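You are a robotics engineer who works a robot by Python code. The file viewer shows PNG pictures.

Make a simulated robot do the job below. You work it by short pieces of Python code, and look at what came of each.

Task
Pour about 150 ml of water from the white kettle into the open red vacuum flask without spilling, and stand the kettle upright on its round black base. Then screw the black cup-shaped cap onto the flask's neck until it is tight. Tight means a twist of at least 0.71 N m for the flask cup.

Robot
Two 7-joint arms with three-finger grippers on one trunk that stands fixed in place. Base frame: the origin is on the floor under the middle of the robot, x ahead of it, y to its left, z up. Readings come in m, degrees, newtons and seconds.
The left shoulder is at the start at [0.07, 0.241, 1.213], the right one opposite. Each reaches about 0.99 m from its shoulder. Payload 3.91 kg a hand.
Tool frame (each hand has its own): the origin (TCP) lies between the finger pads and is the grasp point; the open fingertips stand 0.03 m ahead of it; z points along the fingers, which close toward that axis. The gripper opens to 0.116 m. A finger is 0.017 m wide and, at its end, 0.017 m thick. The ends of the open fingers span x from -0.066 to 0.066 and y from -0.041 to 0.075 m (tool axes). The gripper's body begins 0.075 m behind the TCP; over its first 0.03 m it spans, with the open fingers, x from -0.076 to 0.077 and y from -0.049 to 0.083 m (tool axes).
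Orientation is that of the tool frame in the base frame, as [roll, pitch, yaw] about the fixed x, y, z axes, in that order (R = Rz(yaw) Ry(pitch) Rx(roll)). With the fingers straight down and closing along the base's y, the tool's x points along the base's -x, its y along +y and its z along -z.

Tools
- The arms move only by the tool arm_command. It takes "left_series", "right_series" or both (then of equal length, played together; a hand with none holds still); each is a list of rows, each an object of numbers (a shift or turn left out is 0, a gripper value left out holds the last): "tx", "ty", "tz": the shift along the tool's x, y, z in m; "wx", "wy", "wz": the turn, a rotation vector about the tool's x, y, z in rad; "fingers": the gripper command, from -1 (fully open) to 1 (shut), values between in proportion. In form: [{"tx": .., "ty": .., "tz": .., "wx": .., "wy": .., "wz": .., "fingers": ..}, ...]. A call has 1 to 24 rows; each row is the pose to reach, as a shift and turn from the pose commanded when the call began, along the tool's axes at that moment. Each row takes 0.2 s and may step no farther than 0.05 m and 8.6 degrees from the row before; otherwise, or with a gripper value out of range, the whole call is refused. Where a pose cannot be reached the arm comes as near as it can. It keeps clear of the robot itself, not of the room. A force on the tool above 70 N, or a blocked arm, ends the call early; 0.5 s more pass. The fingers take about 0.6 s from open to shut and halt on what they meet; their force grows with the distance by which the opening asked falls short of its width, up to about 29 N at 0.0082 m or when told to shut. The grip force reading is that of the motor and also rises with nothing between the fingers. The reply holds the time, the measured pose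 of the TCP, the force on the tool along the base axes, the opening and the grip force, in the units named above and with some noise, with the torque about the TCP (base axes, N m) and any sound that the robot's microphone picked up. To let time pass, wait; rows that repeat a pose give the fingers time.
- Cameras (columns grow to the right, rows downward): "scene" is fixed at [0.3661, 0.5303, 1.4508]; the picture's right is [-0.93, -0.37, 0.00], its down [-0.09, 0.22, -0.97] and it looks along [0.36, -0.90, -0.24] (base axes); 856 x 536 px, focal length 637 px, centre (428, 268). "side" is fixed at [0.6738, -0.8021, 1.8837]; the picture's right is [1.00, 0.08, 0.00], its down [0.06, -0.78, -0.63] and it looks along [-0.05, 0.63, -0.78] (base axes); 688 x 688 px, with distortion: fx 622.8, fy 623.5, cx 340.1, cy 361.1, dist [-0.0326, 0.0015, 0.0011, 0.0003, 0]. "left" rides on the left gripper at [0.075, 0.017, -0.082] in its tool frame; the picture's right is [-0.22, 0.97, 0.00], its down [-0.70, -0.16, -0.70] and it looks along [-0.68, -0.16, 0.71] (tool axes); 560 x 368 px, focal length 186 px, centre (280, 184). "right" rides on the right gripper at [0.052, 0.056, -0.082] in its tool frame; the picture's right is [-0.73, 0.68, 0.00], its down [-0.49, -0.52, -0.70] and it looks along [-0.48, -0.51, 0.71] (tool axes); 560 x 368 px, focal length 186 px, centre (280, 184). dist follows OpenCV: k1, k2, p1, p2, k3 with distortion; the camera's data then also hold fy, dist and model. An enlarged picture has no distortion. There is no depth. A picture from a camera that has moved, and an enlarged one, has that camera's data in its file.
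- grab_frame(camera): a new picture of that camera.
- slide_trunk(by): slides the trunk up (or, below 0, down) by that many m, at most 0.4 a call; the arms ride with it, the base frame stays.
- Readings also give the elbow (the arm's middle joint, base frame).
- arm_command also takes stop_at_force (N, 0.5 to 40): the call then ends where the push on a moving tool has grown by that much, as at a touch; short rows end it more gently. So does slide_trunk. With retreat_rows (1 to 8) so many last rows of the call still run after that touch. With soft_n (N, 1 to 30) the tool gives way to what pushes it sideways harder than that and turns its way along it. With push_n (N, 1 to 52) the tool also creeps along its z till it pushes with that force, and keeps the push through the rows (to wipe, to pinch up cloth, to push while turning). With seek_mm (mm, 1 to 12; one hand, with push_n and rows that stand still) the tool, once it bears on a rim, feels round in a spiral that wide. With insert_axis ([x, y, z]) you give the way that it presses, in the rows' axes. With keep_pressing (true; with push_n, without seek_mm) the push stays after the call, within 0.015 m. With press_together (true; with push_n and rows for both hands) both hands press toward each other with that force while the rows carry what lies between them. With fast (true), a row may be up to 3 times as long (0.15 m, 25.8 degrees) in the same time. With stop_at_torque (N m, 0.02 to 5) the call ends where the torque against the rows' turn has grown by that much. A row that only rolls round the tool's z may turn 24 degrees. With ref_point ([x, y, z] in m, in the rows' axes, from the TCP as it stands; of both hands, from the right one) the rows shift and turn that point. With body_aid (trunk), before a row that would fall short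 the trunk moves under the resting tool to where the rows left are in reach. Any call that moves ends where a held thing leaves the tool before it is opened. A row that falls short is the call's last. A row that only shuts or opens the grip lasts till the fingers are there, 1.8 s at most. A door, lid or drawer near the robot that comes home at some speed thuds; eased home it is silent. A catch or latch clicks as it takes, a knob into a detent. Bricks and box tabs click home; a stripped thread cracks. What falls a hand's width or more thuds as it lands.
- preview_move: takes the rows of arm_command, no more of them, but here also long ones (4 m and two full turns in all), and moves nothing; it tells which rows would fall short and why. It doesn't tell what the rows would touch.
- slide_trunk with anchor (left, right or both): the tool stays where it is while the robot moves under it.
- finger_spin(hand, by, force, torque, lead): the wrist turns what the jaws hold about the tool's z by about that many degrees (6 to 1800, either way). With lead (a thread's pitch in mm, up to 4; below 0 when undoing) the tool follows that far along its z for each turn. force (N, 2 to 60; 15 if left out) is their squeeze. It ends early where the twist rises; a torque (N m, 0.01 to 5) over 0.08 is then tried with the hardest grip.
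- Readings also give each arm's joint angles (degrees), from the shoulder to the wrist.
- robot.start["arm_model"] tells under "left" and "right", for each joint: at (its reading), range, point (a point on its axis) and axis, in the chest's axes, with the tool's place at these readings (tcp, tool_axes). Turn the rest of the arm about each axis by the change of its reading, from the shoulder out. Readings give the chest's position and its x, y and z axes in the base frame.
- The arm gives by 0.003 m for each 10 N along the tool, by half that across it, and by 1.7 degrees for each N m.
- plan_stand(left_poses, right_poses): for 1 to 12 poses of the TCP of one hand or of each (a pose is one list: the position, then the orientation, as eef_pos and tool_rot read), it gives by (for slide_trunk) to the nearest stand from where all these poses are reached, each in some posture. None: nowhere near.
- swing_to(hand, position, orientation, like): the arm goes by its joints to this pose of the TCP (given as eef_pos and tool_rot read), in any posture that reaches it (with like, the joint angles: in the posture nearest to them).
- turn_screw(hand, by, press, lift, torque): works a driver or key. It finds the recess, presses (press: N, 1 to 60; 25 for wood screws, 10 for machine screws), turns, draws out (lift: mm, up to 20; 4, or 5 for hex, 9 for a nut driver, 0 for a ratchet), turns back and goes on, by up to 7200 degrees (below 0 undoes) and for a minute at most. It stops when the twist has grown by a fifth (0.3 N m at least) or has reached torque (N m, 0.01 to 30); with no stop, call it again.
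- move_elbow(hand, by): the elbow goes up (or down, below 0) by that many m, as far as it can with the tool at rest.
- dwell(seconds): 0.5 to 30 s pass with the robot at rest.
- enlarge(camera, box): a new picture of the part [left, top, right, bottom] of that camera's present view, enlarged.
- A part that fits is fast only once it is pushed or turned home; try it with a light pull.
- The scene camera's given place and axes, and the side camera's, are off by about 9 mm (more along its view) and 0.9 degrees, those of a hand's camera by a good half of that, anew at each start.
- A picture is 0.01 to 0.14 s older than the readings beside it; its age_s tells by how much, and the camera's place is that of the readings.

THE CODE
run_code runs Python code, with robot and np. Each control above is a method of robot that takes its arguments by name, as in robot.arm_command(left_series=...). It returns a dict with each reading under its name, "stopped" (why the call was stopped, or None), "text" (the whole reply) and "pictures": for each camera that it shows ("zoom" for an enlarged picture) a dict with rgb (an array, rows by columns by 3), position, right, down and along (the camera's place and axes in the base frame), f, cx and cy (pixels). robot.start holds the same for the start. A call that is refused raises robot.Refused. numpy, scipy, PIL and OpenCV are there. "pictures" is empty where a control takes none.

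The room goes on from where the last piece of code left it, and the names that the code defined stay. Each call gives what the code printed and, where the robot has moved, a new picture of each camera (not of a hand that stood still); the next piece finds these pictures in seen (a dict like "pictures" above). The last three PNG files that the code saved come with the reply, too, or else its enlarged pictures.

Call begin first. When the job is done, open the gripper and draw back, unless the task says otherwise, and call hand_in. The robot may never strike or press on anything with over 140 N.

Request:
begin()

```text
The code runs in /workdir/runs/start0.
time_s: 0.0
left_eef_pos: [0.5041, 0.0961, 1.4155]
left_tool_rot: [179.9, 0.0, 180.0]
left_contact_force: [0.5, -0.7, 0.2]
left_moment: [-0.03, -0.03, 0.03]
left_grip_width: 0.116
left_gripper_force: 0.1
left_joint angles: [166.2, 14.2, 40.1, 80.1, 21.2, -120.4, 76.5]
left_elbow: [0.1816, 0.3102, 1.5603]
right_eef_pos: [0.5106, -0.4949, 1.4253]
right_tool_rot: [179.9, -0.1, 179.8]
right_contact_force: [0.5, -0.2, 0.4]
right_moment: [0.02, -0.01, 0.03]
right_grip_width: 0.116
right_gripper_force: 0.0
right_joint angles: [170.1, 12.8, -20.8, 67.1, 129.4, 122.5, 113.5]
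right_elbow: [0.1636, -0.3337, 1.558]
trunk travel left (down, up): [-0.75, 0.09]
chest position: [0.0044, -0.0022, 1.213]
chest axes: [[1.0, -0.0004, -0.0031], [0.0004, 1.0, 0.0009], [0.0031, -0.0009, 1.0]]
at 0 s; pictures: scene, right, left, side
```

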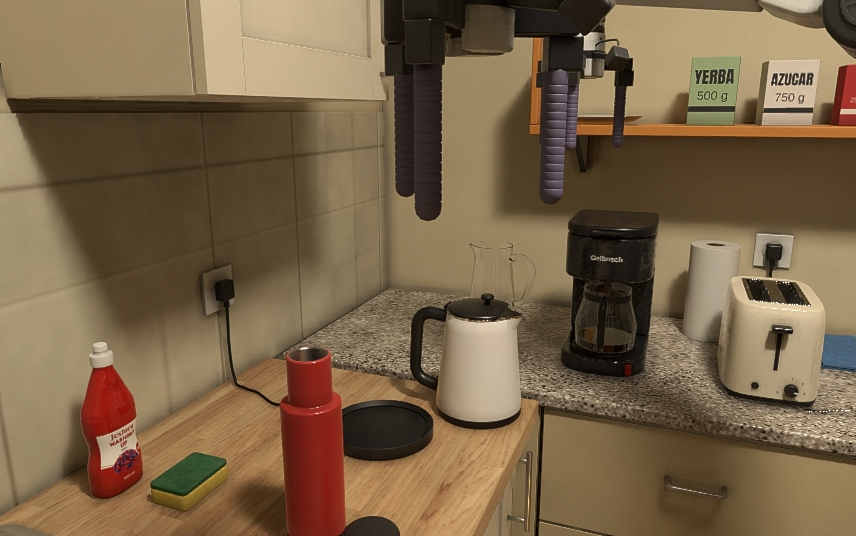

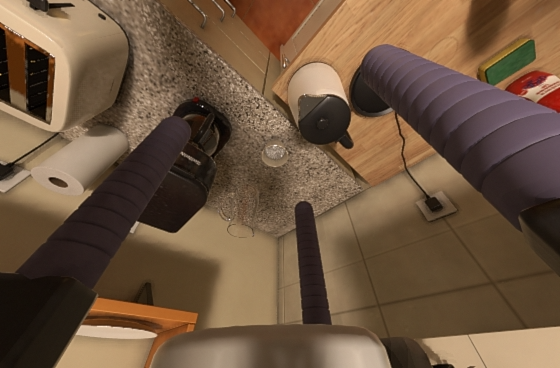

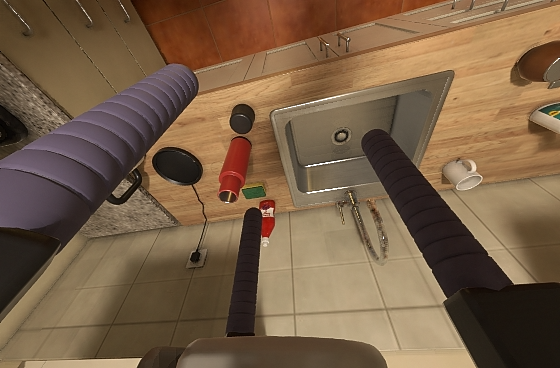

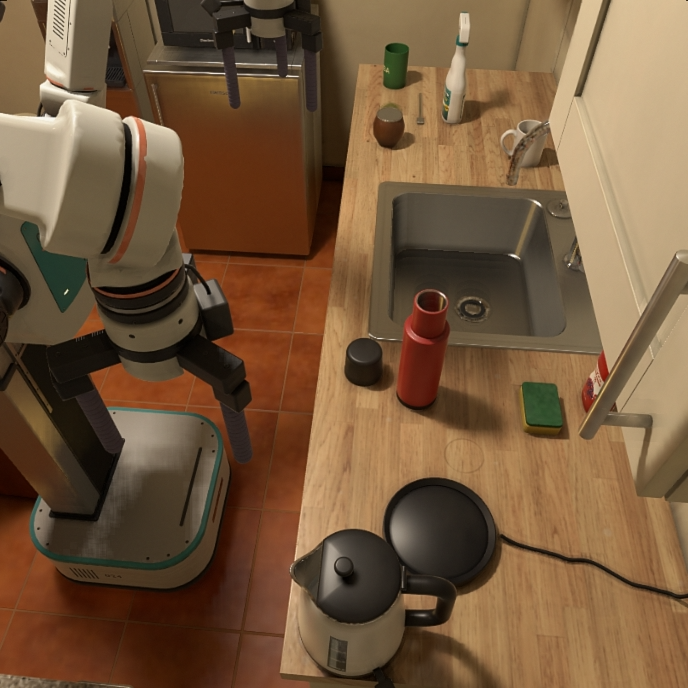

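```python
import json, numpy as np, cv2
from PIL import Image
print(robot.start.keys())
print(json.dumps(robot.start['arm_model'],default=lambda o: np.asarray(o).tolist()))
for k,v in robot.start['pictures'].items():
    print(k,{a:(b if a!='rgb' else b.shape) for a,b in v.items()})
z1=robot.enlarge(camera='side',box=[270,490,480,688])
z2=robot.enlarge(camera='scene',box=[380,270,560,440])
z3=robot.enlarge(camera='side',box=[320,270,480,430])
for z in (z1,z2,z3):
    print({a:(b if a!='rgb' else b.shape) for a,b in z['pictures']['zoom'].items()})
```

```text
dict_keys(['stopped', 'text', 'time_s', 'left_eef_pos', 'left_tool_rot', 'left_contact_force', 'left_moment', 'left_grip_width', 'left_gripper_force', 'left_joint angles', 'left_elbow', 'right_eef_pos', 'right_tool_rot', 'right_contact_force', 'right_moment', 'right_grip_width', 'right_gripper_force', 'right_joint angles', 'right_elbow', 'trunk travel left (down, up)', 'chest position', 'chest axes', 'pictures', 'arm_model'])
{"left": {"at": [166.15, 14.17, 40.12, 80.14, 21.22, -120.38, 76.47], "range": [[-66.0, 170.0], [-23.0, 147.0], [-147.0, 147.0], [2.0, 144.0], [-164.0, 164.0], [-164.0, 164.0], [-172.0, 172.0]], "point": [[0.0662, 0.1662, 0.0004], [0.0662, 0.2421, 0.0003], [0.0917, 0.2694, 0.1049], [0.1764, 0.3128, 0.3481], [0.2802, 0.2526, 0.3952], [0.4945, 0.1005, 0.431], [0.4948, 0.1004, 0.376]], "axis": [[0.0, -1.0, 0.0009], [-0.9717, 0.0002, 0.2363], [-0.2291, -0.2457, -0.9419], [0.5819, 0.7411, -0.3349], [-0.808, 0.5736, -0.1348], [-0.845, -0.2019, 0.4952], [-0.0062, 0.0013, 1.0]], "slides": [false, false, false, false, false, false, false], "tcp": [0.4958, 0.1002, 0.206], "tool_axes": [[-1.0, 0.0, -0.0062], [0.0, 1.0, -0.0013], [0.0062, -0.0013, -1.0]]}, "right": {"at": [170.11, 12.79, -20.76, 67.09, 129.37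, 122.51, 113.51], "range": [[-66.0, 170.0], [-23.0, 147.0], [-147.0, 147.0], [2.0, 144.0], [-164.0, 164.0], [-164.0, 164.0], [-172.0, 172.0]], "point": [[0.0662, -0.1639, 0.0007], [0.0662, -0.2399, 0.0008], [0.0845, -0.2643, 0.1076], [0.1567, -0.3327, 0.349], [0.2625, -0.3854, 0.4005], [0.5013, -0.4926, 0.4424], [0.5016, -0.4926, 0.3874]], "axis": [[0.0, -1.0, 0.0009], [0.9857, -0.0002, -0.1687], [0.1646, -0.2204, 0.9614], [0.3843, 0.912, 0.1433], [0.9008, -0.4044, 0.158], [0.7969, 0.3445, -0.4962], [0.0053, -0.0009, -1.0]], "slides": [false, false, false, false, false, false, false], "tcp": [0.5025, -0.4928, 0.2174], "tool_axes": [[-1.0, 0.0006, -0.0053], [0.0006, 1.0, -0.0009], [0.0053, -0.0009, -1.0]]}}
scene {'position': array([0.3661, 0.5303, 1.4508]), 'right': array([-0.9306, -0.366 ,  0.    ]), 'down': array([-0.0883,  0.2246, -0.9704]), 'along': array([ 0.3552, -0.9031, -0.2413]), 'f': 637.0, 'cx': 428.0, 'cy': 268.0, 'age_s': 0.04, 'rgb': (536, 856, 3)}
right {'position': array([ 0.4606, -0.4388,  1.5086]), 'right': array([ 0.7338,  0.6793, -0.0014]), 'down': array([ 0.4874, -0.5251,  0.6977]), 'along': array([ 0.4733, -0.5127, -0.7164]), 'f': 186.1, 'cx': 280.0, 'cy': 184.0, 'age_s': 0.026, 'rgb': (368, 560, 3)}
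left {'position': array([0.4298, 0.1155, 1.4983]), 'right': array([0.2237, 0.9746, 0.0017]), 'down': array([ 0.6959, -0.1609,  0.7   ]), 'along': array([ 0.6825, -0.1555, -0.7141]), 'f': 186.1, 'cx': 280.0, 'cy': 184.0, 'age_s': 0.032, 'rgb': (368, 560, 3)}
side {'position': array([ 0.6738, -0.8021,  1.8837]), 'right': array([0.9967, 0.0806, 0.    ]), 'down': array([ 0.0627, -0.7751, -0.6288]), 'along': array([-0.0507,  0.6267, -0.7776]), 'f': 622.8, 'cx': 340.1, 'cy': 361.1, 'fy': 623.5, 'dist': array([-0.0326,  0.0015,  0.0011,  0.0003,  0.    ]), 'model': 'radial', 'age_s': 0.061, 'rgb': (688, 688, 3)}
{'position': array([ 0.6738, -0.8021,  1.8837]), 'right': array([0.9967, 0.0806, 0.    ]), 'down': array([ 0.0627, -0.7751, -0.6288]), 'along': array([-0.0507,  0.6267, -0.7776]), 'f': 2022.4, 'cx': 229.5, 'cy': -400.1, 'age_s': 0.061, 'rgb': (688, 688, 3)}
{'position': array([0.3661, 0.5303, 1.4508]), 'right': array([-0.9306, -0.366 ,  0.    ]), 'down': array([-0.0883,  0.2246, -0.9704]), 'along': array([ 0.3552, -0.9031, -0.2413]), 'f': 2008.5, 'cx': 295.6, 'cy': -6.3, 'age_s': 0.04, 'rgb': (536, 856, 3)}
{'position': array([ 0.6738, -0.8021,  1.8837]), 'right': array([0.9967, 0.0806, 0.    ]), 'down': array([ 0.0627, -0.7751, -0.6288]), 'along': array([-0.0507,  0.6267, -0.7776]), 'f': 2672.8, 'cx': 86.1, 'cy': 392.0, 'age_s': 0.061, 'rgb': (688, 688, 3)}
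at 0 s; pictures: 002_zoom.png, 003_zoom.png, 004_zoom.png
```

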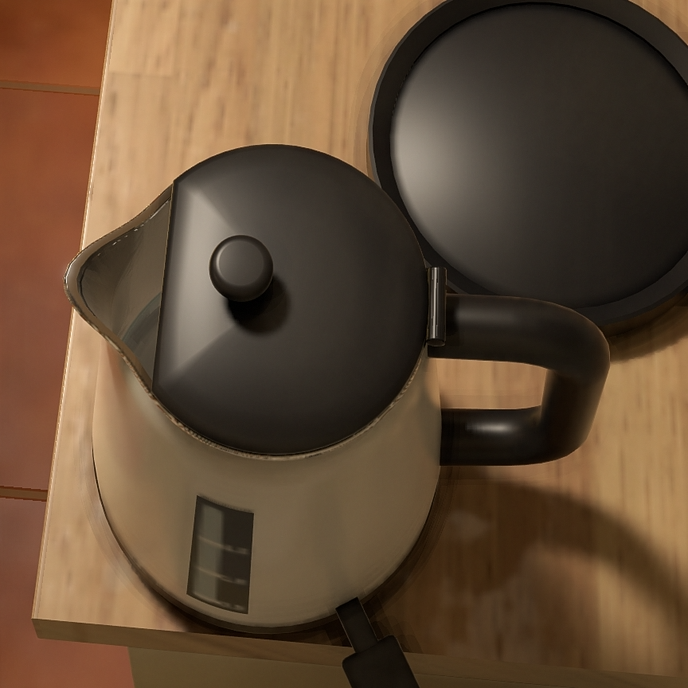

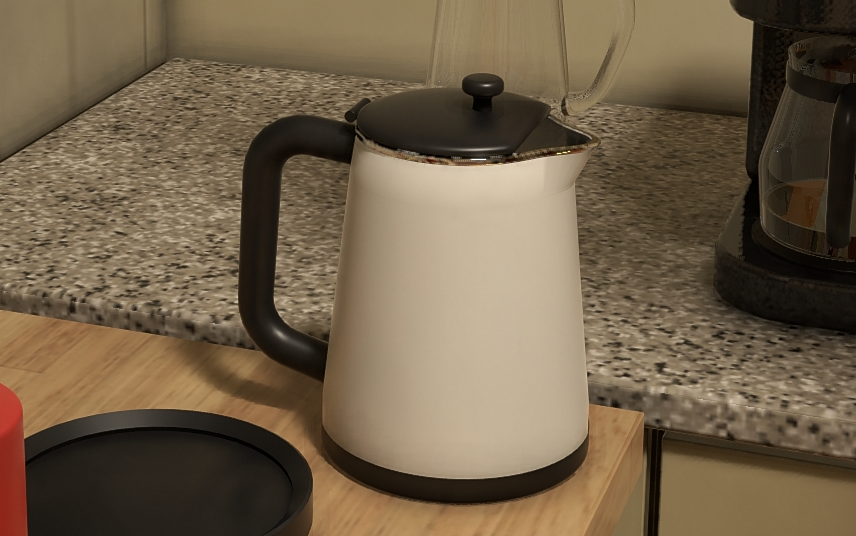

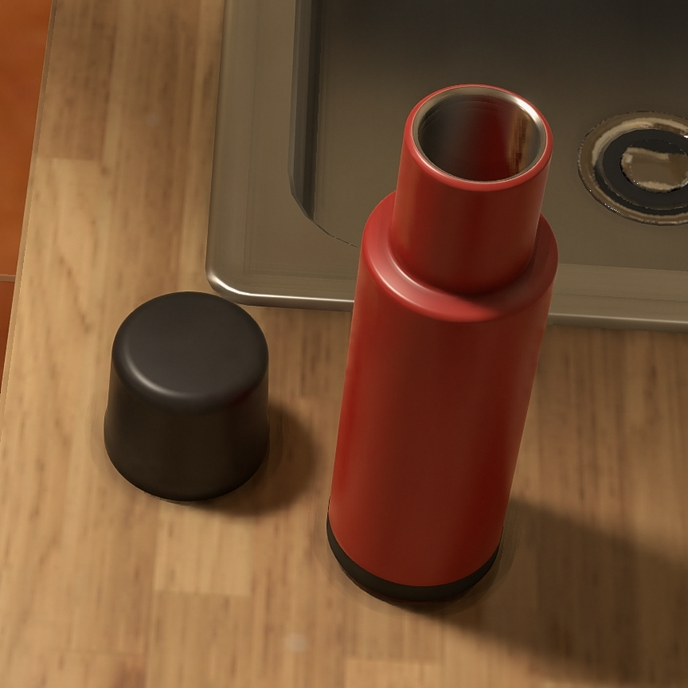

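```python
from scipy.spatial.transform import Rotation as Rot
np.set_printoptions(precision=4,suppress=True,linewidth=150)
def ray(c,u,v):
    fy=c.get('fy',c['f'])
    if 'dist' in c and c['dist'] is not None:
        K=np.array([[c['f'],0,c['cx']],[0,fy,c['cy']],[0,0,1]])
        x,y=cv2.undistortPoints(np.array([[[u,v]]],float),K,np.array(c['dist']))[0,0]
    else:
        x=(u-c['cx'])/c['f'];y=(v-c['cy'])/fy
    d=x*np.array(c['right'])+y*np.array(c['down'])+np.array(c['along'])
    return np.array(c['position']),d/np.linalg.norm(d)
def proj(c,P):
    P=np.atleast_2d(P)-np.array(c['position'])
    x=P@np.array(c['right']);y=P@np.array(c['down']);z=P@np.array(c['along'])
    x=x/z;y=y/z
    fy=c.get('fy',c['f'])
    if 'dist' in c and c['dist'] is not None:
        k1,k2,p1,p2,k3=c['dist'];r2=x*x+y*y
        s=1+k1*r2+k2*r2**2+k3*r2**3
        x,y=x*s+2*p1*x*y+p2*(r2+2*x*x), y*s+p1*(r2+2*y*y)+2*p2*x*y
    return np.stack([c['f']*x+c['cx'],fy*y+c['cy']],-1)
def tri(*obs):
    A=np.zeros((3,3));b=np.zeros(3);rs=[]
    for c,u,v in obs:
        o,d=ray(c,u,v);M=np.eye(3)-np.outer(d,d);A+=M;b+=M@o;rs.append((o,d))
    P=np.linalg.solve(A,b)
    return P,np.array([np.linalg.norm(np.cross(P-o,d)) for o,d in rs])
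def onz(c,u,v,z):
    o,d=ray(c,u,v);return o+d*(z-o[2])/d[2]
S0=robot.start['pictures']
zk_side=z1['pictures']['zoom'];zk_scene=z2['pictures']['zoom'];zf_side=z3['pictures']['zoom']
print('knob',tri((zk_side,241,264),(zk_scene,483,80),(S0['right'],322,124)))
print('spout',tri((zk_side,66,282),(zk_scene,600,142)))
print('flask mouth',tri((zf_side,478,133),(S0['scene'],308.5,354),(S0['left'],228,197)))
print('counter corner',tri((zk_side,33,619),(zk_scene,644,412)))
print('base',tri((S0['side'],440,530),(S0['scene'],385,424),(S0['left'],178,166)))
z4=robot.enlarge(camera='right',box=[270,40,400,170])
z5=robot.enlarge(camera='left',box=[140,90,290,220])
z6=robot.enlarge(camera='scene',box=[250,335,450,536])
```

```text
knob (array([ 0.658 , -0.5155,  1.1302]), array([0.0032, 0.0064, 0.0034]))
spout (array([ 0.5919, -0.518 ,  1.103 ]), array([0.0051, 0.0051]))
flask mouth (array([ 0.763 , -0.0947,  1.1677]), array([0.0039, 0.0067, 0.0075]))
counter corner (array([ 0.5757, -0.5975,  0.908 ]), array([0.0054, 0.0054]))
base (array([ 0.7968, -0.3725,  0.9276]), array([0.0053, 0.0036, 0.0085]))
at 0 s; pictures: 005_zoom.png, 006_zoom.png, 007_zoom.png
```

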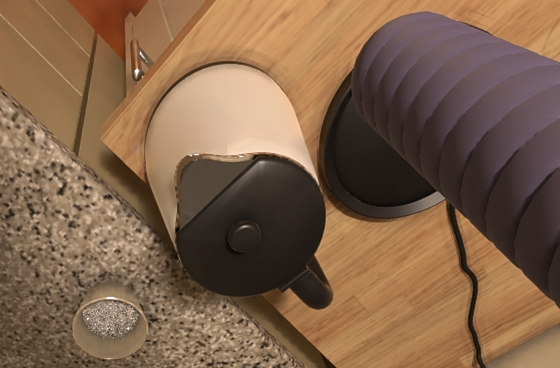

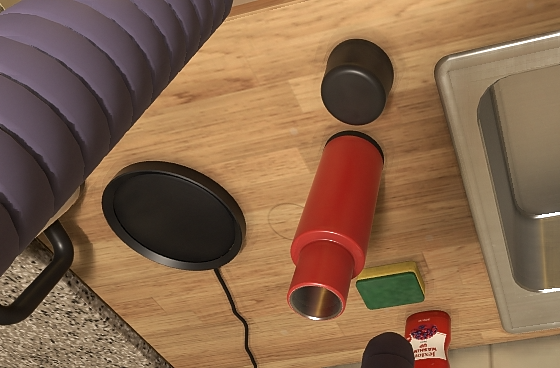

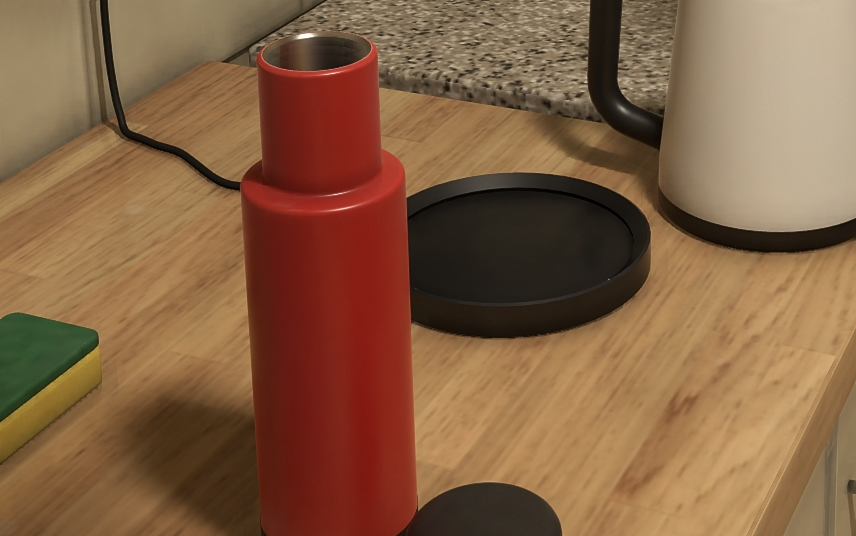

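```python
LAST=dict(robot.start)
def RPY(r): return Rot.from_euler('xyz',r,degrees=True).as_matrix()
def toRPY(R): return Rot.from_matrix(R).as_euler('xyz',degrees=True)
def upd(r):
    for k,v in r.items():
        if k not in('pictures','text'): LAST[k]=v
    return r
def meas(h): return np.array(LAST[h+'_eef_pos'],float),RPY(LAST[h+'_tool_rot'])
CMD={h:meas(h) for h in('left','right')}
def show(h,r=None):
    r=r or LAST
    print(h,'t',r.get('time_s'),'p',r[h+'_eef_pos'],'rot',r[h+'_tool_rot'],'F',r[h+'_contact_force'],'M',r[h+'_moment'],'w',r[h+'_grip_width'],'gf',r[h+'_gripper_force'],'q',r[h+'_joint angles'],'el',r[h+'_elbow'],'stop',r.get('stopped'))
def frame(z,y):
    z=np.array(z,float);z/=np.linalg.norm(z);y=np.array(y,float);y-=z*(y@z);y/=np.linalg.norm(y)
    return np.stack([np.cross(y,z),y,z],1)
def row(h,p,R,f=None,base=None):
    p0,R0=base or CMD[h]
    t=R0.T@(np.array(p)-p0);w=Rot.from_matrix(R0.T@R).as_rotvec()
    d=dict(tx=float(t[0]),ty=float(t[1]),tz=float(t[2]),wx=float(w[0]),wy=float(w[1]),wz=float(w[2]))
    if f is not None:d['fingers']=float(f)
    return d
def interp(p0,R0,p1,R1,step=0.03,ang=6,n=None,ease=False):
    w=Rot.from_matrix(R0.T@R1).as_rotvec();p1=np.array(p1,float)
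    if n is None:n=max(1,int(np.ceil(max(np.linalg.norm(p1-p0)/step,np.degrees(np.linalg.norm(w))/ang)*(1.5 if ease else 1))))
    ss=np.arange(1,n+1)/n
    if ease:ss=ss*ss*(3-2*ss)
    return [(p0+(p1-p0)*s,R0@Rot.from_rotvec(w*s).as_matrix()) for s in ss]
def play(h,poses,f=None,**kw):
    r=None
    for i in range(0,len(poses),24):
        ch=poses[i:i+24]
        rows=[row(h,p,R,f) for p,R in ch]
        r=upd(robot.arm_command(**{h+'_series':rows},**kw))
        if r['stopped']:
            CMD[h]=meas(h);print('STOPPED',r['stopped']);break
        CMD[h]=(np.array(ch[-1][0]),ch[-1][1])
        e=np.linalg.norm(meas(h)[0]-CMD[h][0])
        if e>0.012:
            print('OFF by',e,r['text']);break
    return r
def goto(h,p=None,R=None,f=None,step=0.03,ang=6,n=None,ease=False,**kw):
    p0,R0=CMD[h]
    return play(h,interp(p0,R0,p0 if p is None else p,R0 if R is None else R,step,ang,n,ease),f,**kw)
AM=robot.start['arm_model']
def fk(h,q,chest=None,axes=None):
    m=AM[h];T=np.eye(4);pts=[]
    for i in range(7):
        a=np.array(m['axis'][i]);a=a/np.linalg.norm(a);p=np.array(m['point'][i])
        pts.append(T[:3,:3]@p+T[:3,3])
        Ri=Rot.from_rotvec(a*np.radians(q[i]-m['at'][i])).as_matrix()
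        Ti=np.eye(4);Ti[:3,:3]=Ri;Ti[:3,3]=p-Ri@p;T=T@Ti
    pts.append(T[:3,:3]@np.array(m['tcp'])+T[:3,3])
    R=T[:3,:3]@np.array(m['tool_axes']).T
    c=np.array(LAST['chest position'] if chest is None else chest);A=np.array(LAST['chest axes']).T
    return np.array(pts)@A.T+c,A@R
print(fk('right',LAST['right_joint angles']))
def plane(c,a,b):
    o,d1=ray(c,*a);o,d2=ray(c,*b);n=np.cross(d1,d2);return n/np.linalg.norm(n),o
print('cab far corner?',tri((S0['scene'],387,100),(S0['right'],390,338)))
for nm,uv in dict(cap=(190,455),flask=(414,545)).items(): print(nm,onz(zf_side,*uv,0.905))
print('glass',onz(S0['right'],274,148,0.9),'coffee',onz(S0['right'],203,120,0.9),onz(S0['scene'],602,360,0.9))
print('wall',onz(S0['scene'],277,359,0.905),onz(S0['side'],688,590,0.905))
for uv in [(208,98),(387,100),(20,100)]:
    for x in (0.85,0.88,0.9):
        o,d=ray(S0['scene'],*uv);print(uv,o+d*(x-o[0])/d[0])
for i in range(3):
    r=upd(robot.dwell(seconds=3));print(r['text'])
```

```text
(array([[ 0.0705, -0.1661,  1.2133],
       [ 0.0705, -0.2421,  1.2134],
       [ 0.0891, -0.2666,  1.3201],
       [ 0.1621, -0.3354,  1.5612],
       [ 0.268 , -0.3882,  1.6122],
       [ 0.5069, -0.4957,  1.6532],
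       [ 0.507 , -0.4957,  1.5982],
       [ 0.5073, -0.4956,  1.4282]]), array([[-1.    ,  0.0013,  0.002 ],
       [ 0.0013,  1.    ,  0.0005],
       [-0.002 ,  0.0005, -1.    ]]))
cab far corner? (array([ 0.904 , -0.6229,  1.465 ]), array([0.0038, 0.0038]))
cap [ 0.6609 -0.0468  0.905 ]
flask [ 0.7642 -0.0897  0.905 ]
glass [ 0.7146 -0.7484  0.9   ] coffee [ 0.4619 -0.8293  0.9   ] [ 0.4935 -0.8713  0.9   ]
wall [ 1.1752 -0.5963  0.905 ] [ 1.1933 -0.4302  0.905 ]
(208, 98) [ 0.85   -0.0479  1.463 ]
(208, 98) [ 0.88   -0.0838  1.4638]
(208, 98) [ 0.9    -0.1077  1.4643]
(387, 100) [ 0.85   -0.5059  1.4669]
(387, 100) [ 0.88   -0.5702  1.4679]
(387, 100) [ 0.9    -0.613   1.4686]
(20, 100) [0.85   0.1689 1.4581]
(20, 100) [0.88   0.1465 1.4585]
(20, 100) [0.9    0.1315 1.4588]
time_s: 3.0
left_eef_pos: [0.5038, 0.0965, 1.4158]
left_tool_rot: [179.8, -0.1, 180.0]
left_contact_force: [-0.3, -0.1, 0.2]
left_mean force: [-0.06, 0.0, -0.17]
left_moment: [0.03, 0.03, 0.02]
left_grip_width: 0.116
left_gripper_force: 0.1
left_joint angles: [166.2, 14.1, 40.1, 80.1, 21.3, -120.6, 76.5]
left_elbow: [0.1824, 0.3122, 1.5596]
right_eef_pos: [0.5106, -0.4946, 1.425]
right_tool_rot: [179.9, -0.1, 179.9]
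right_contact_force: [0.2, 0.5, 0.2]
right_mean force: [0.08, -0.09, -0.05]
right_moment: [-0.02, -0.02, 0.01]
right_grip_width: 0.116
right_gripper_force: 0.0
right_joint angles: [170.1, 12.8, -20.8, 67.1, 129.4, 122.6, 113.5]
right_elbow: [0.1636, -0.3337, 1.558]
trunk travel left (down, up): [-0.75, 0.09]
chest position: [0.0043, -0.0022, 1.213]
chest axes: [[1.0, 0.0, -0.0031], [0.0, 1.0, 0.0009], [0.0031, -0.0009, 1.0]]
time_s: 6.0
left_eef_pos: [0.5038, 0.0965, 1.4158]
left_tool_rot: [179.8, -0.1, 180.0]
left_contact_force: [0.5, 0.3, -0.2]
left_mean force: [-0.01, -0.11, -0.18]
left_moment: [-0.01, -0.01, 0.0]
left_grip_width: 0.116
left_gripper_force: 0.0
left_joint angles: [166.2, 14.1, 40.1, 80.1, 21.3, -120.6, 76.5]
left_elbow: [0.1824, 0.3122, 1.5596]
right_eef_pos: [0.5106, -0.4946, 1.425]
right_tool_rot: [179.9, -0.1, 179.9]
right_contact_force: [0.6, -0.4, -0.1]
right_mean force: [0.06, -0.06, -0.12]
right_moment: [0.01, -0.03, 0.0]
right_grip_width: 0.116
right_gripper_force: 0.1
right_joint angles: [170.1, 12.8, -20.8, 67.1, 129.4, 122.6, 113.5]
right_elbow: [0.1636, -0.3337, 1.558]
trunk travel left (down, up): [-0.75, 0.09]
chest position: [0.0043, -0.0022, 1.213]
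chest axes: [[1.0, 0.0, -0.0031], [0.0, 1.0, 0.0009], [0.0031, -0.0009, 1.0]]
time_s: 9.0
left_eef_pos: [0.5038, 0.0965, 1.4158]
left_tool_rot: [179.8, -0.1, 180.0]
left_contact_force: [1.0, 0.4, 0.4]
left_mean force: [-0.02, -0.23, -0.04]
left_moment: [-0.01, 0.01, 0.0]
left_grip_width: 0.116
left_gripper_force: 0.0
left_joint angles: [166.2, 14.1, 40.1, 80.1, 21.3, -120.6, 76.5]
left_elbow: [0.1824, 0.3122, 1.5596]
right_eef_pos: [0.5105, -0.4946, 1.425]
right_tool_rot: [179.9, -0.1, 179.9]
right_contact_force: [0.4, 0.7, -0.6]
right_mean force: [0.03, -0.04, -0.14]
right_moment: [-0.01, -0.02, 0.0]
right_grip_width: 0.116
right_gripper_force: 0.1
right_joint angles: [170.1, 12.8, -20.8, 67.1, 129.4, 122.6, 113.5]
right_elbow: [0.1636, -0.3337, 1.558]
trunk travel left (down, up): [-0.75, 0.09]
chest position: [0.0043, -0.0022, 1.213]
chest axes: [[1.0, 0.0, -0.0031], [0.0, 1.0, 0.0009], [0.0031, -0.0009, 1.0]]
at 9 s; pictures: scene, side
```

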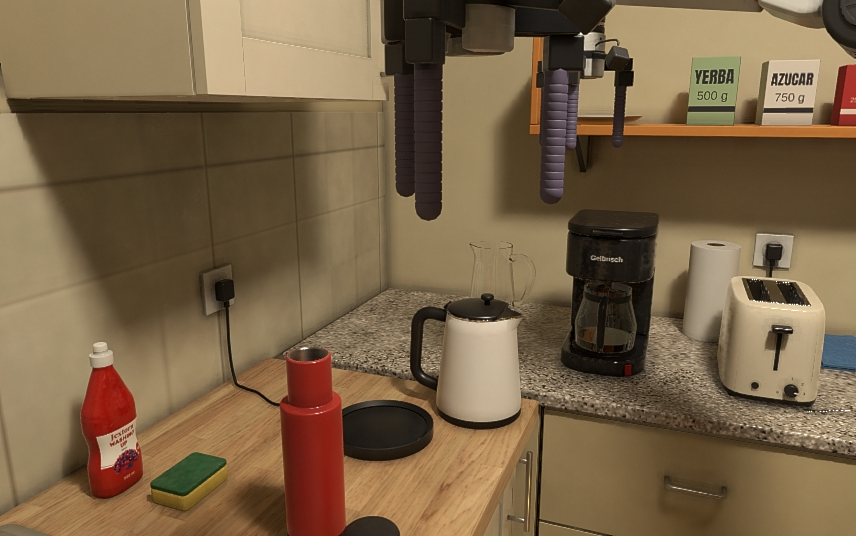

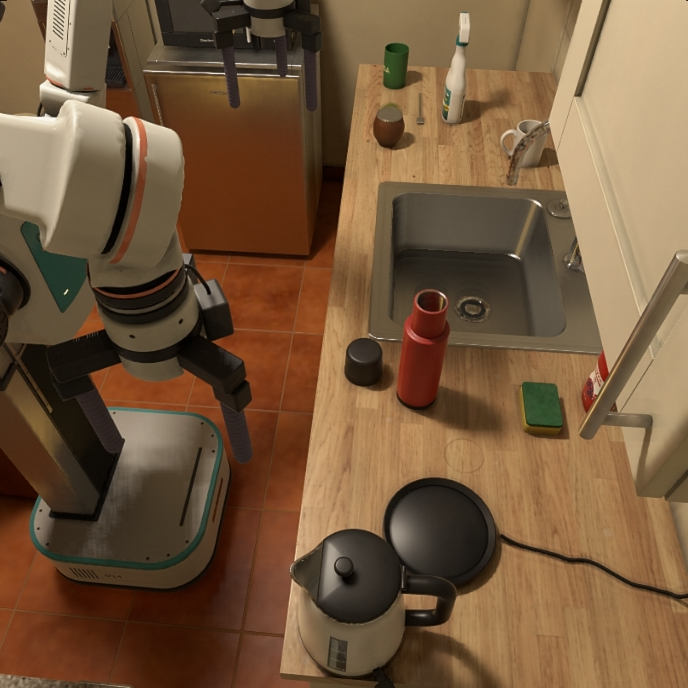

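```python
LOG=[]
def snap(tag,cams=('scene','side','left','right')):
    d={'tag':tag,'pose':{h:meas(h) for h in('left','right')}}
    for c in cams:
        r=robot.grab_frame(camera=c);d[c]=r['pictures'][c]
    LOG.append(d);return d
def zoom(cam,box,name=None):
    z=robot.enlarge(camera=cam,box=[int(b) for b in box])['pictures']['zoom']
    if name: Image.fromarray(z['rgb']).save(name+'.png')
    return z
snap('start')
Rdown=RPY([180,0,180])
print(robot.preview_move(right_series=[row('right',[0.66,-0.58,1.26],Rdown)])['text'])
r=goto('right',[0.66,-0.58,1.26],Rdown,ease=True);show('right')
snap('a')
```

```text
every row is in reach
right t 12.6 p [0.6603, -0.5798, 1.2623] rot [179.9, 0.0, 179.9] F [0.9, -0.1, -0.1] M [0.03, -0.01, 0.0] w 0.116 gf 0.1 q [140.1, 24.5, -13.0, 43.6, 134.3, 111.4, 117.6] el [0.3055, -0.4016, 1.4505] stop None
at 13 s; pictures: scene, right, side
```

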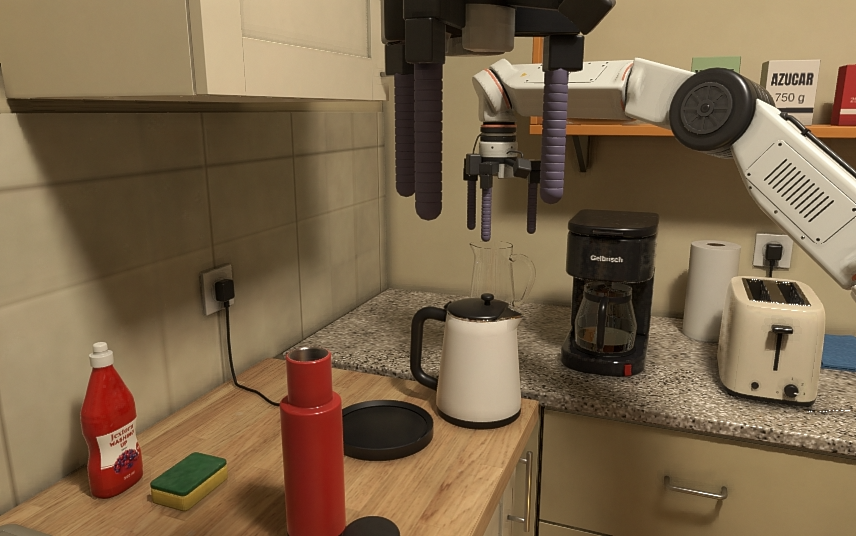

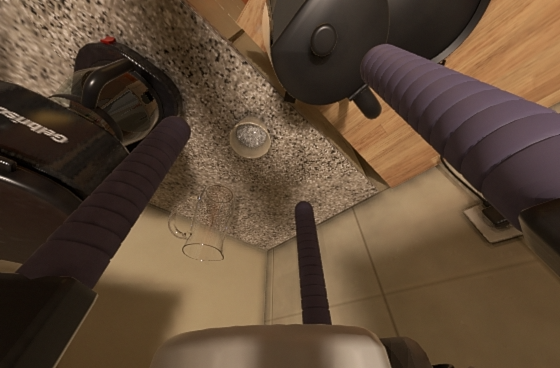

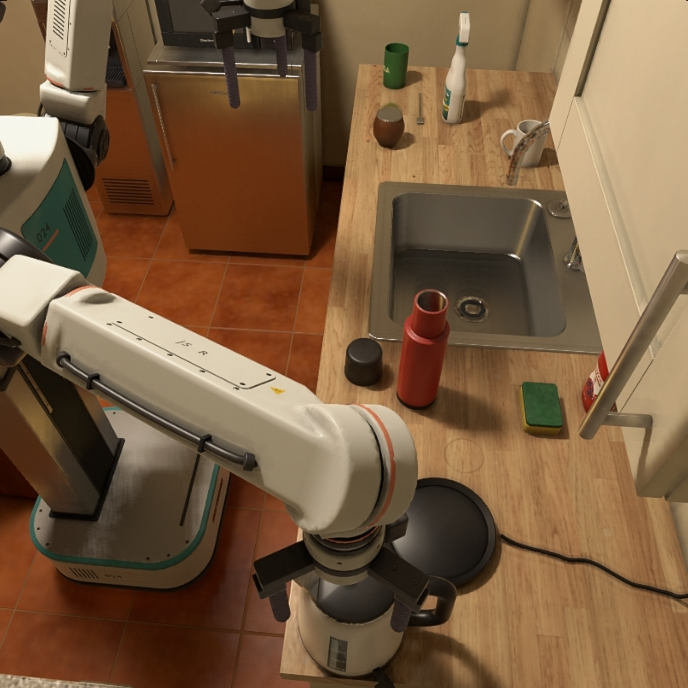

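```python
from scipy.optimize import least_squares
def ik(h,p,R,q0,chest=None,w=1e-4):
    rg=np.array(AM[h]['range']);q0=np.clip(np.array(q0,float),rg[:,0]+.5,rg[:,1]-.5)
    def f(q):
        pts,Rq=fk(h,q,chest)
        return np.r_[(pts[-1]-p)*10,Rot.from_matrix(R.T@Rq).as_rotvec(),w*(q-q0)]
    s=least_squares(f,q0,bounds=(rg[:,0],rg[:,1]))
    return s.x,np.linalg.norm(s.fun[:6]),fk(h,s.x,chest)[0]
def Rz(a): return Rot.from_euler('z',a,degrees=True).as_matrix()
def Ry(a): return Rot.from_euler('y',a,degrees=True).as_matrix()
def Rx(a): return Rot.from_euler('x',a,degrees=True).as_matrix()
print(onz(zk_side,445,325,1.085),onz(zk_side,575,335,1.085),onz(zk_side,66,282,1.103))
for roll in (0,120,-120):
    Rg=frame([0,-1,0],[1,0,0])@Rz(roll)
    print('roll',roll,'cam offset',Rg@np.array([.052,.056,-.082]),toRPY(Rg))
    q=np.array(LAST['right_joint angles'])
    path=interp(*CMD['right'],[0.78,-0.45,1.2],Rg,n=12)
    path+=interp(*path[-1],[0.785,-0.515,1.04],Rg,n=3)
    path+=interp(*path[-1],[0.785,-0.515,1.15],Rg,n=2)
    path+=interp(*path[-1],[0.6,-0.35,1.15],Rz(90)@Rg,n=8)
    path+=interp(*path[-1],[0.5,-0.1,1.15],Rz(180)@Rg,n=8)
    path+=interp(*path[-1],[0.62,-0.1,1.32],Ry(70)@Rz(180)@Rg,n=8)
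    for i,(p,R) in enumerate(path):
        q,e,pts=ik('right',p,R,q,w=3e-4)
        if i in(5,11,14,16,20,24,28,32,36,40):print(i,p,np.round(q),round(e,3),pts[3])
    pp=[(np.array([0.78,-0.45,1.2]),Rg),(np.array([0.785,-0.515,1.04]),Rg)]
    print(robot.preview_move(right_series=[row('right',p,R) for p,R in pp])['text'])
```

```text
[ 0.7359 -0.5175  1.085 ] [ 0.7868 -0.5173  1.085 ] [ 0.5869 -0.5191  1.103 ]
solution.py:74: UserWarning: Gimbal lock detected. Setting third angle to zero since it is not possible to uniquely determine all angles.
roll 0 cam offset [ 0.056  0.082 -0.052] [90. 90.  0.]
5 [ 0.72  -0.515  1.23 ] [139.  -8. -35.  72. 164.  60. 172.] 0.315 [ 0.3342 -0.2091  1.4734]
11 [ 0.78 -0.45  1.2 ] [  90.   -2. -133.    2.  164.  150.  172.] 0.842 [ 0.4418 -0.254   1.2344]
14 [ 0.785 -0.515  1.04 ] [  82.    3. -101.    2.  164.  124.  172.] 1.202 [ 0.4366 -0.2935  1.1709]
16 [ 0.785 -0.515  1.15 ] [  89.    3. -110.    2.  164.  130.  172.] 1.024 [ 0.4393 -0.2914  1.2191]
20 [ 0.6925 -0.4325  1.15  ] [  87.   -2. -140.    2.  164.  164.  172.] 1.38 [ 0.4424 -0.2514  1.2183]
24 [ 0.6  -0.35  1.15] [170.  65. -13. 137. 164. -63. 154.] 0.089 [ 0.1288 -0.5798  1.3578]
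28 [ 0.55  -0.225  1.15 ] [170.  71. -10. 137. 115. -36. 172.] 0.136 [ 0.1228 -0.594   1.3221]
32 [ 0.5  -0.1   1.15] [ 86.  81.  86. 140.  90.  -1. 172.] 0.543 [ 0.1622 -0.6026  1.2039]
36 [ 0.56  -0.1    1.235] [ 70.  63. 117. 109. 149.  57. 125.] 0.0 [ 0.2564 -0.5602  1.1607]
40 [ 0.62 -0.1   1.32] [ 86.  56. 110.  94. 149.  63. 164.] 0.0 [ 0.3062 -0.5301  1.2082]
right hand would fall short: row 1, 2 (row 1: joint 3, 7 at its end (1 is at the shoulder); short by 0.041 m and 26.0 degrees; another posture of the arm reaches the last pose; with body_aid the robot looks for a place from which the rows are in reach)
roll 120 cam offset [0.017  0.082  0.0745] [ 90. -30.   0.]
5 [ 0.72  -0.515  1.23 ] [106.   6. -33.  10. 100. 145.  32.] 0.194 [ 0.4307 -0.3007  1.2862]
11 [ 0.78 -0.45  1.2 ] [ 90.  -2. -42.   2.  87. 127. -13.] 0.211 [ 0.4415 -0.2532  1.1871]
14 [ 0.785 -0.515  1.04 ] [ 77.   3. -38.   2.  92. 111.   8.] 0.101 [ 0.4247 -0.2819  1.1063]
16 [ 0.785 -0.515  1.15 ] [ 86.   3. -39.   2.  90. 116.  -3.] 0.173 [ 0.4366 -0.2835  1.1607]
20 [ 0.6925 -0.4325  1.15  ] [ 82.  -2. -55.   2.  78. 146. -16.] 1.272 [ 0.4358 -0.2545  1.1435]
24 [ 0.6  -0.35  1.15] [   8.  -23. -147.  122.   82.   48.  172.] 0.736 [ 0.1468 -0.114   0.873 ]
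28 [ 0.55  -0.225  1.15 ] [  34.  -23. -137.  130.  -19.  164.  172.] 0.192 [ 0.2853 -0.118   0.9364]
32 [ 0.5  -0.1   1.15] [  26.  -23. -147.  117.   13.  164.  172.] 0.445 [ 0.2494 -0.114   0.9137]
36 [ 0.56  -0.1    1.235] [  43.  -23. -147.  103.    5.  164.  172.] 0.887 [ 0.3286 -0.114   0.9783]
40 [ 0.62 -0.1   1.32] [  62.  -23. -141.   86.   -6.  164.  172.] 1.444 [ 0.3908 -0.1165  1.072 ]
right hand would fall short: row 1, 2 (row 1: the arm is stretched; short by 0.163 m and 140.0 degrees; another posture of the arm reaches the last pose; with body_aid the robot looks for a place from which the rows are in reach)
roll -120 cam offset [-0.073   0.082  -0.0225] [ -90.  -30. -180.]
5 [ 0.72  -0.515  1.23 ] [131.   1. -19.  55. 120.  92. 135.] 0.0 [ 0.369  -0.2575  1.4347]
11 [ 0.78 -0.45  1.2 ] [111. -17. -34.  53.  98.  91. 145.] 0.0 [ 0.4149 -0.1486  1.318 ]
14 [ 0.785 -0.515  1.04 ] [ 93.  -8. -35.  40.  97.  90. 154.] 0.0 [ 0.4409 -0.2077  1.2069]
16 [ 0.785 -0.515  1.15 ] [106. -11. -35.  49.  97.  86. 150.] 0.0 [ 0.4318 -0.1904  1.2854]
20 [ 0.6925 -0.4325  1.15  ] [140.  26.  12. 114.   1. 101. 172.] 0.0 [ 0.3132 -0.3978  1.4484]
24 [ 0.6  -0.35  1.15] [168.  64.  -8. 139. -41.  67. 172.] 0.0 [ 0.1358 -0.578   1.3593]
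28 [ 0.55  -0.225  1.15 ] [153. 102.  20. 134. -31.  -7. 172.] 0.001 [ 0.0697 -0.6073  1.1429]
32 [ 0.5  -0.1   1.15] [127.  64.  37. 119.  44. -56. 132.] 0.0 [ 0.2319 -0.565   1.3035]
36 [ 0.56  -0.1    1.235] [142.  48.  26. 109.  64. -69. 172.] 0.001 [ 0.2547 -0.5074  1.3981]
40 [ 0.62 -0.1   1.32] [148.  47.  26. 114.  90. -52. 172.] 0.484 [ 0.2338 -0.5039  1.4211]
every row is in reach
at 13 s; pictures: scene, side
```

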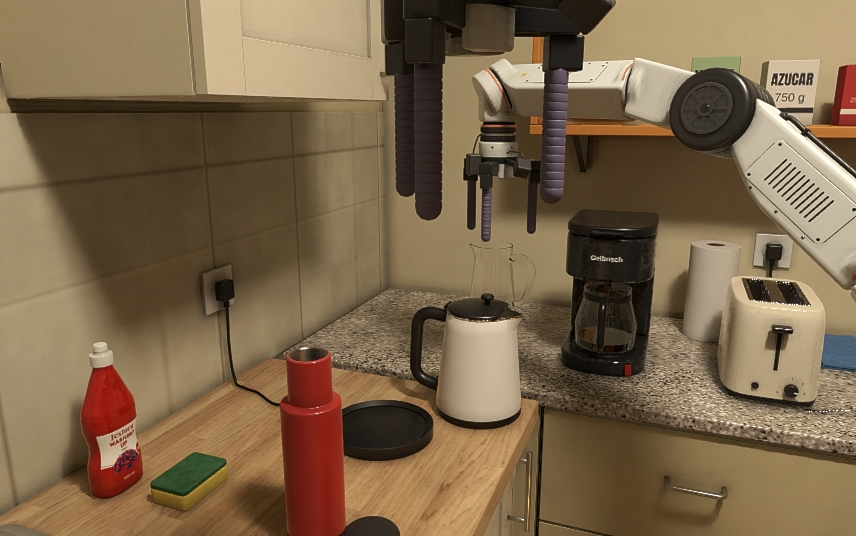

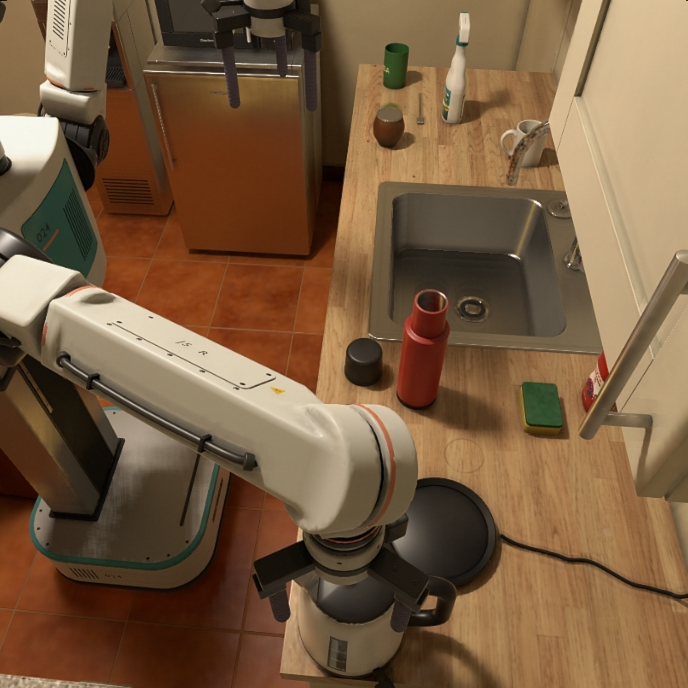

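```python
import warnings;warnings.filterwarnings('ignore')
def Jac(h,q,chest=None):
    m=AM[h];T=np.eye(4);P=[];Ax=[]
    for i in range(7):
        a=np.array(m['axis'][i]);a=a/np.linalg.norm(a);p=np.array(m['point'][i])
        P.append(T[:3,:3]@p+T[:3,3]);Ax.append(T[:3,:3]@a)
        Ri=cv2.Rodrigues(a*np.radians(q[i]-m['at'][i]))[0]
        Ti=np.eye(4);Ti[:3,:3]=Ri;Ti[:3,3]=p-Ri@p;T=T@Ti
    tcp=T[:3,:3]@np.array(m['tcp'])+T[:3,3];R=T[:3,:3]@np.array(m['tool_axes']).T
    c=np.array(LAST['chest position'] if chest is None else chest)
    P=np.array(P);Ax=np.array(Ax)
    return tcp+c,R,np.vstack([np.cross(Ax,tcp-P).T,Ax.T]),P+c
def ik2(h,p,R,q0,chest=None,it=60,cen=0.0):
    rg=np.array(AM[h]['range']);q=np.array(q0,float);mid=rg.mean(1);hw=(rg[:,1]-rg[:,0])/2
    for k in range(it):
        t,Rq,J,P=Jac(h,q,chest)
        e=np.r_[p-t,0.3*cv2.Rodrigues(R@Rq.T)[0].ravel()];J=J.copy();J[3:]*=0.3
        if np.linalg.norm(e)<1e-4 and k>5:break
        Jp=J.T@np.linalg.inv(J@J.T+1e-4*np.eye(6))
        dq=Jp@e+(np.eye(7)-Jp@J)@(-cen*((q-mid)/hw)**5)*(k<6)
        dq*=min(1,0.3/max(np.abs(dq).max(),1e-9))
        q=np.clip(q+np.degrees(dq),rg[:,0],rg[:,1])
    return q,np.linalg.norm(e),P
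Rg=frame([0,-1,0],[1,0,0])@Rz(120)
rng=np.random.default_rng(0);rg=np.array(AM['right']['range'])
sol=[]
for k in range(60):
    q,e,P=ik2('right',np.array([0.785,-0.515,1.04]),Rg,rng.uniform(rg[:,0],rg[:,1]))
    if e<1e-3: sol.append((q,P[3]))
for q,el in sorted(sol,key=lambda s:(np.sign(s[0][5]),s[0][2])):print(np.round(q),el)
```

```text
[  87.  -14.  -56.   40.  -11.  -83. -101.] [ 0.4361 -0.1821  1.1806]
[ 92. -10. -39.  40. -27. -88. -95.] [ 0.4401 -0.2015  1.2023]
[  97.    3.   -3.   40.  -57. -104.  -84.] [ 0.4418 -0.2632  1.2261]
[  96.    9.   14.   40.  -70. -112.  -81.] [ 0.439  -0.2931  1.2227]
[  95.   11.   20.   40.  -75. -115.  -80.] [ 0.4374 -0.3041  1.2191]
[  85.   22.   64.   40. -107. -131.  -80.] [ 0.4221 -0.3561  1.1707]
[  83.   23.   71.   40. -114. -133.  -82.] [ 0.419  -0.3606  1.1591]
[  62.  -11. -135.   40. -158.   86.    5.] [ 0.4063 -0.1942  1.061 ]
[  62.  -11. -134.   40. -159.   86.    5.] [ 0.4066 -0.1931  1.0621]
[  63.  -12. -129.   40. -164.   84.    7.] [ 0.4086 -0.1872  1.0688]
[ 77. -17. -88.  40. 156.  79.  22.] [ 0.4251 -0.1663  1.131 ]
[ 85. -15. -63.  40. 128.  82.  29.] [ 0.4342 -0.1767  1.1711]
[ 97.   1.  -8.  40.  64. 101.  32.] [ 0.4423 -0.2528  1.225 ]
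[ 97.   4.   0.  40.  54. 105.  30.] [ 0.4415 -0.2684  1.226 ]
[ 93.  15.  33.  40.  14. 121.  18.] [ 0.4336 -0.3234  1.2088]
[ 85.  22.  63.  40. -22. 131.   5.] [ 0.4225 -0.3554  1.1719]
[ 85.  22.  63.  40. -22. 131.   5.] [ 0.4225 -0.3554  1.1719]
[ 84.  23.  68.  40. -27. 132.   2.] [ 0.4206 -0.3585  1.1649]
[ 83.  23.  71.  40. -31. 133.   1.] [ 0.4192 -0.3605  1.1595]
[ 77.  24.  88.  40. -47. 134.  -5.] [ 0.4129 -0.3648  1.1348]
[ 76.  24.  91.  40. -51. 134.  -6.] [ 0.4116 -0.3649  1.1296]
[ 74.  24.  97.  40. -56. 134.  -8.] [ 0.4093 -0.3643  1.1201]
[ 67.  22. 116.  40. -72. 131. -12.] [ 0.403  -0.3567  1.0922]
[ 67.  22. 116.  40. -73. 131. -12.] [ 0.4029 -0.3563  1.0914]
[ 65.  21. 123.  40. -78. 130. -13.] [ 0.4009 -0.3514  1.0819]
[ 63.  20. 129.  40. -83. 128. -14.] [ 0.3991 -0.3453  1.0728]
[ 61.  18. 137.  40. -89. 125. -14.] [ 0.3973 -0.337   1.0632]
[ 59.  15. 147.  40. -96. 121. -14.] [ 0.3954 -0.3238  1.0519]
at 13 s; pictures: none, as the robot has not moved
```

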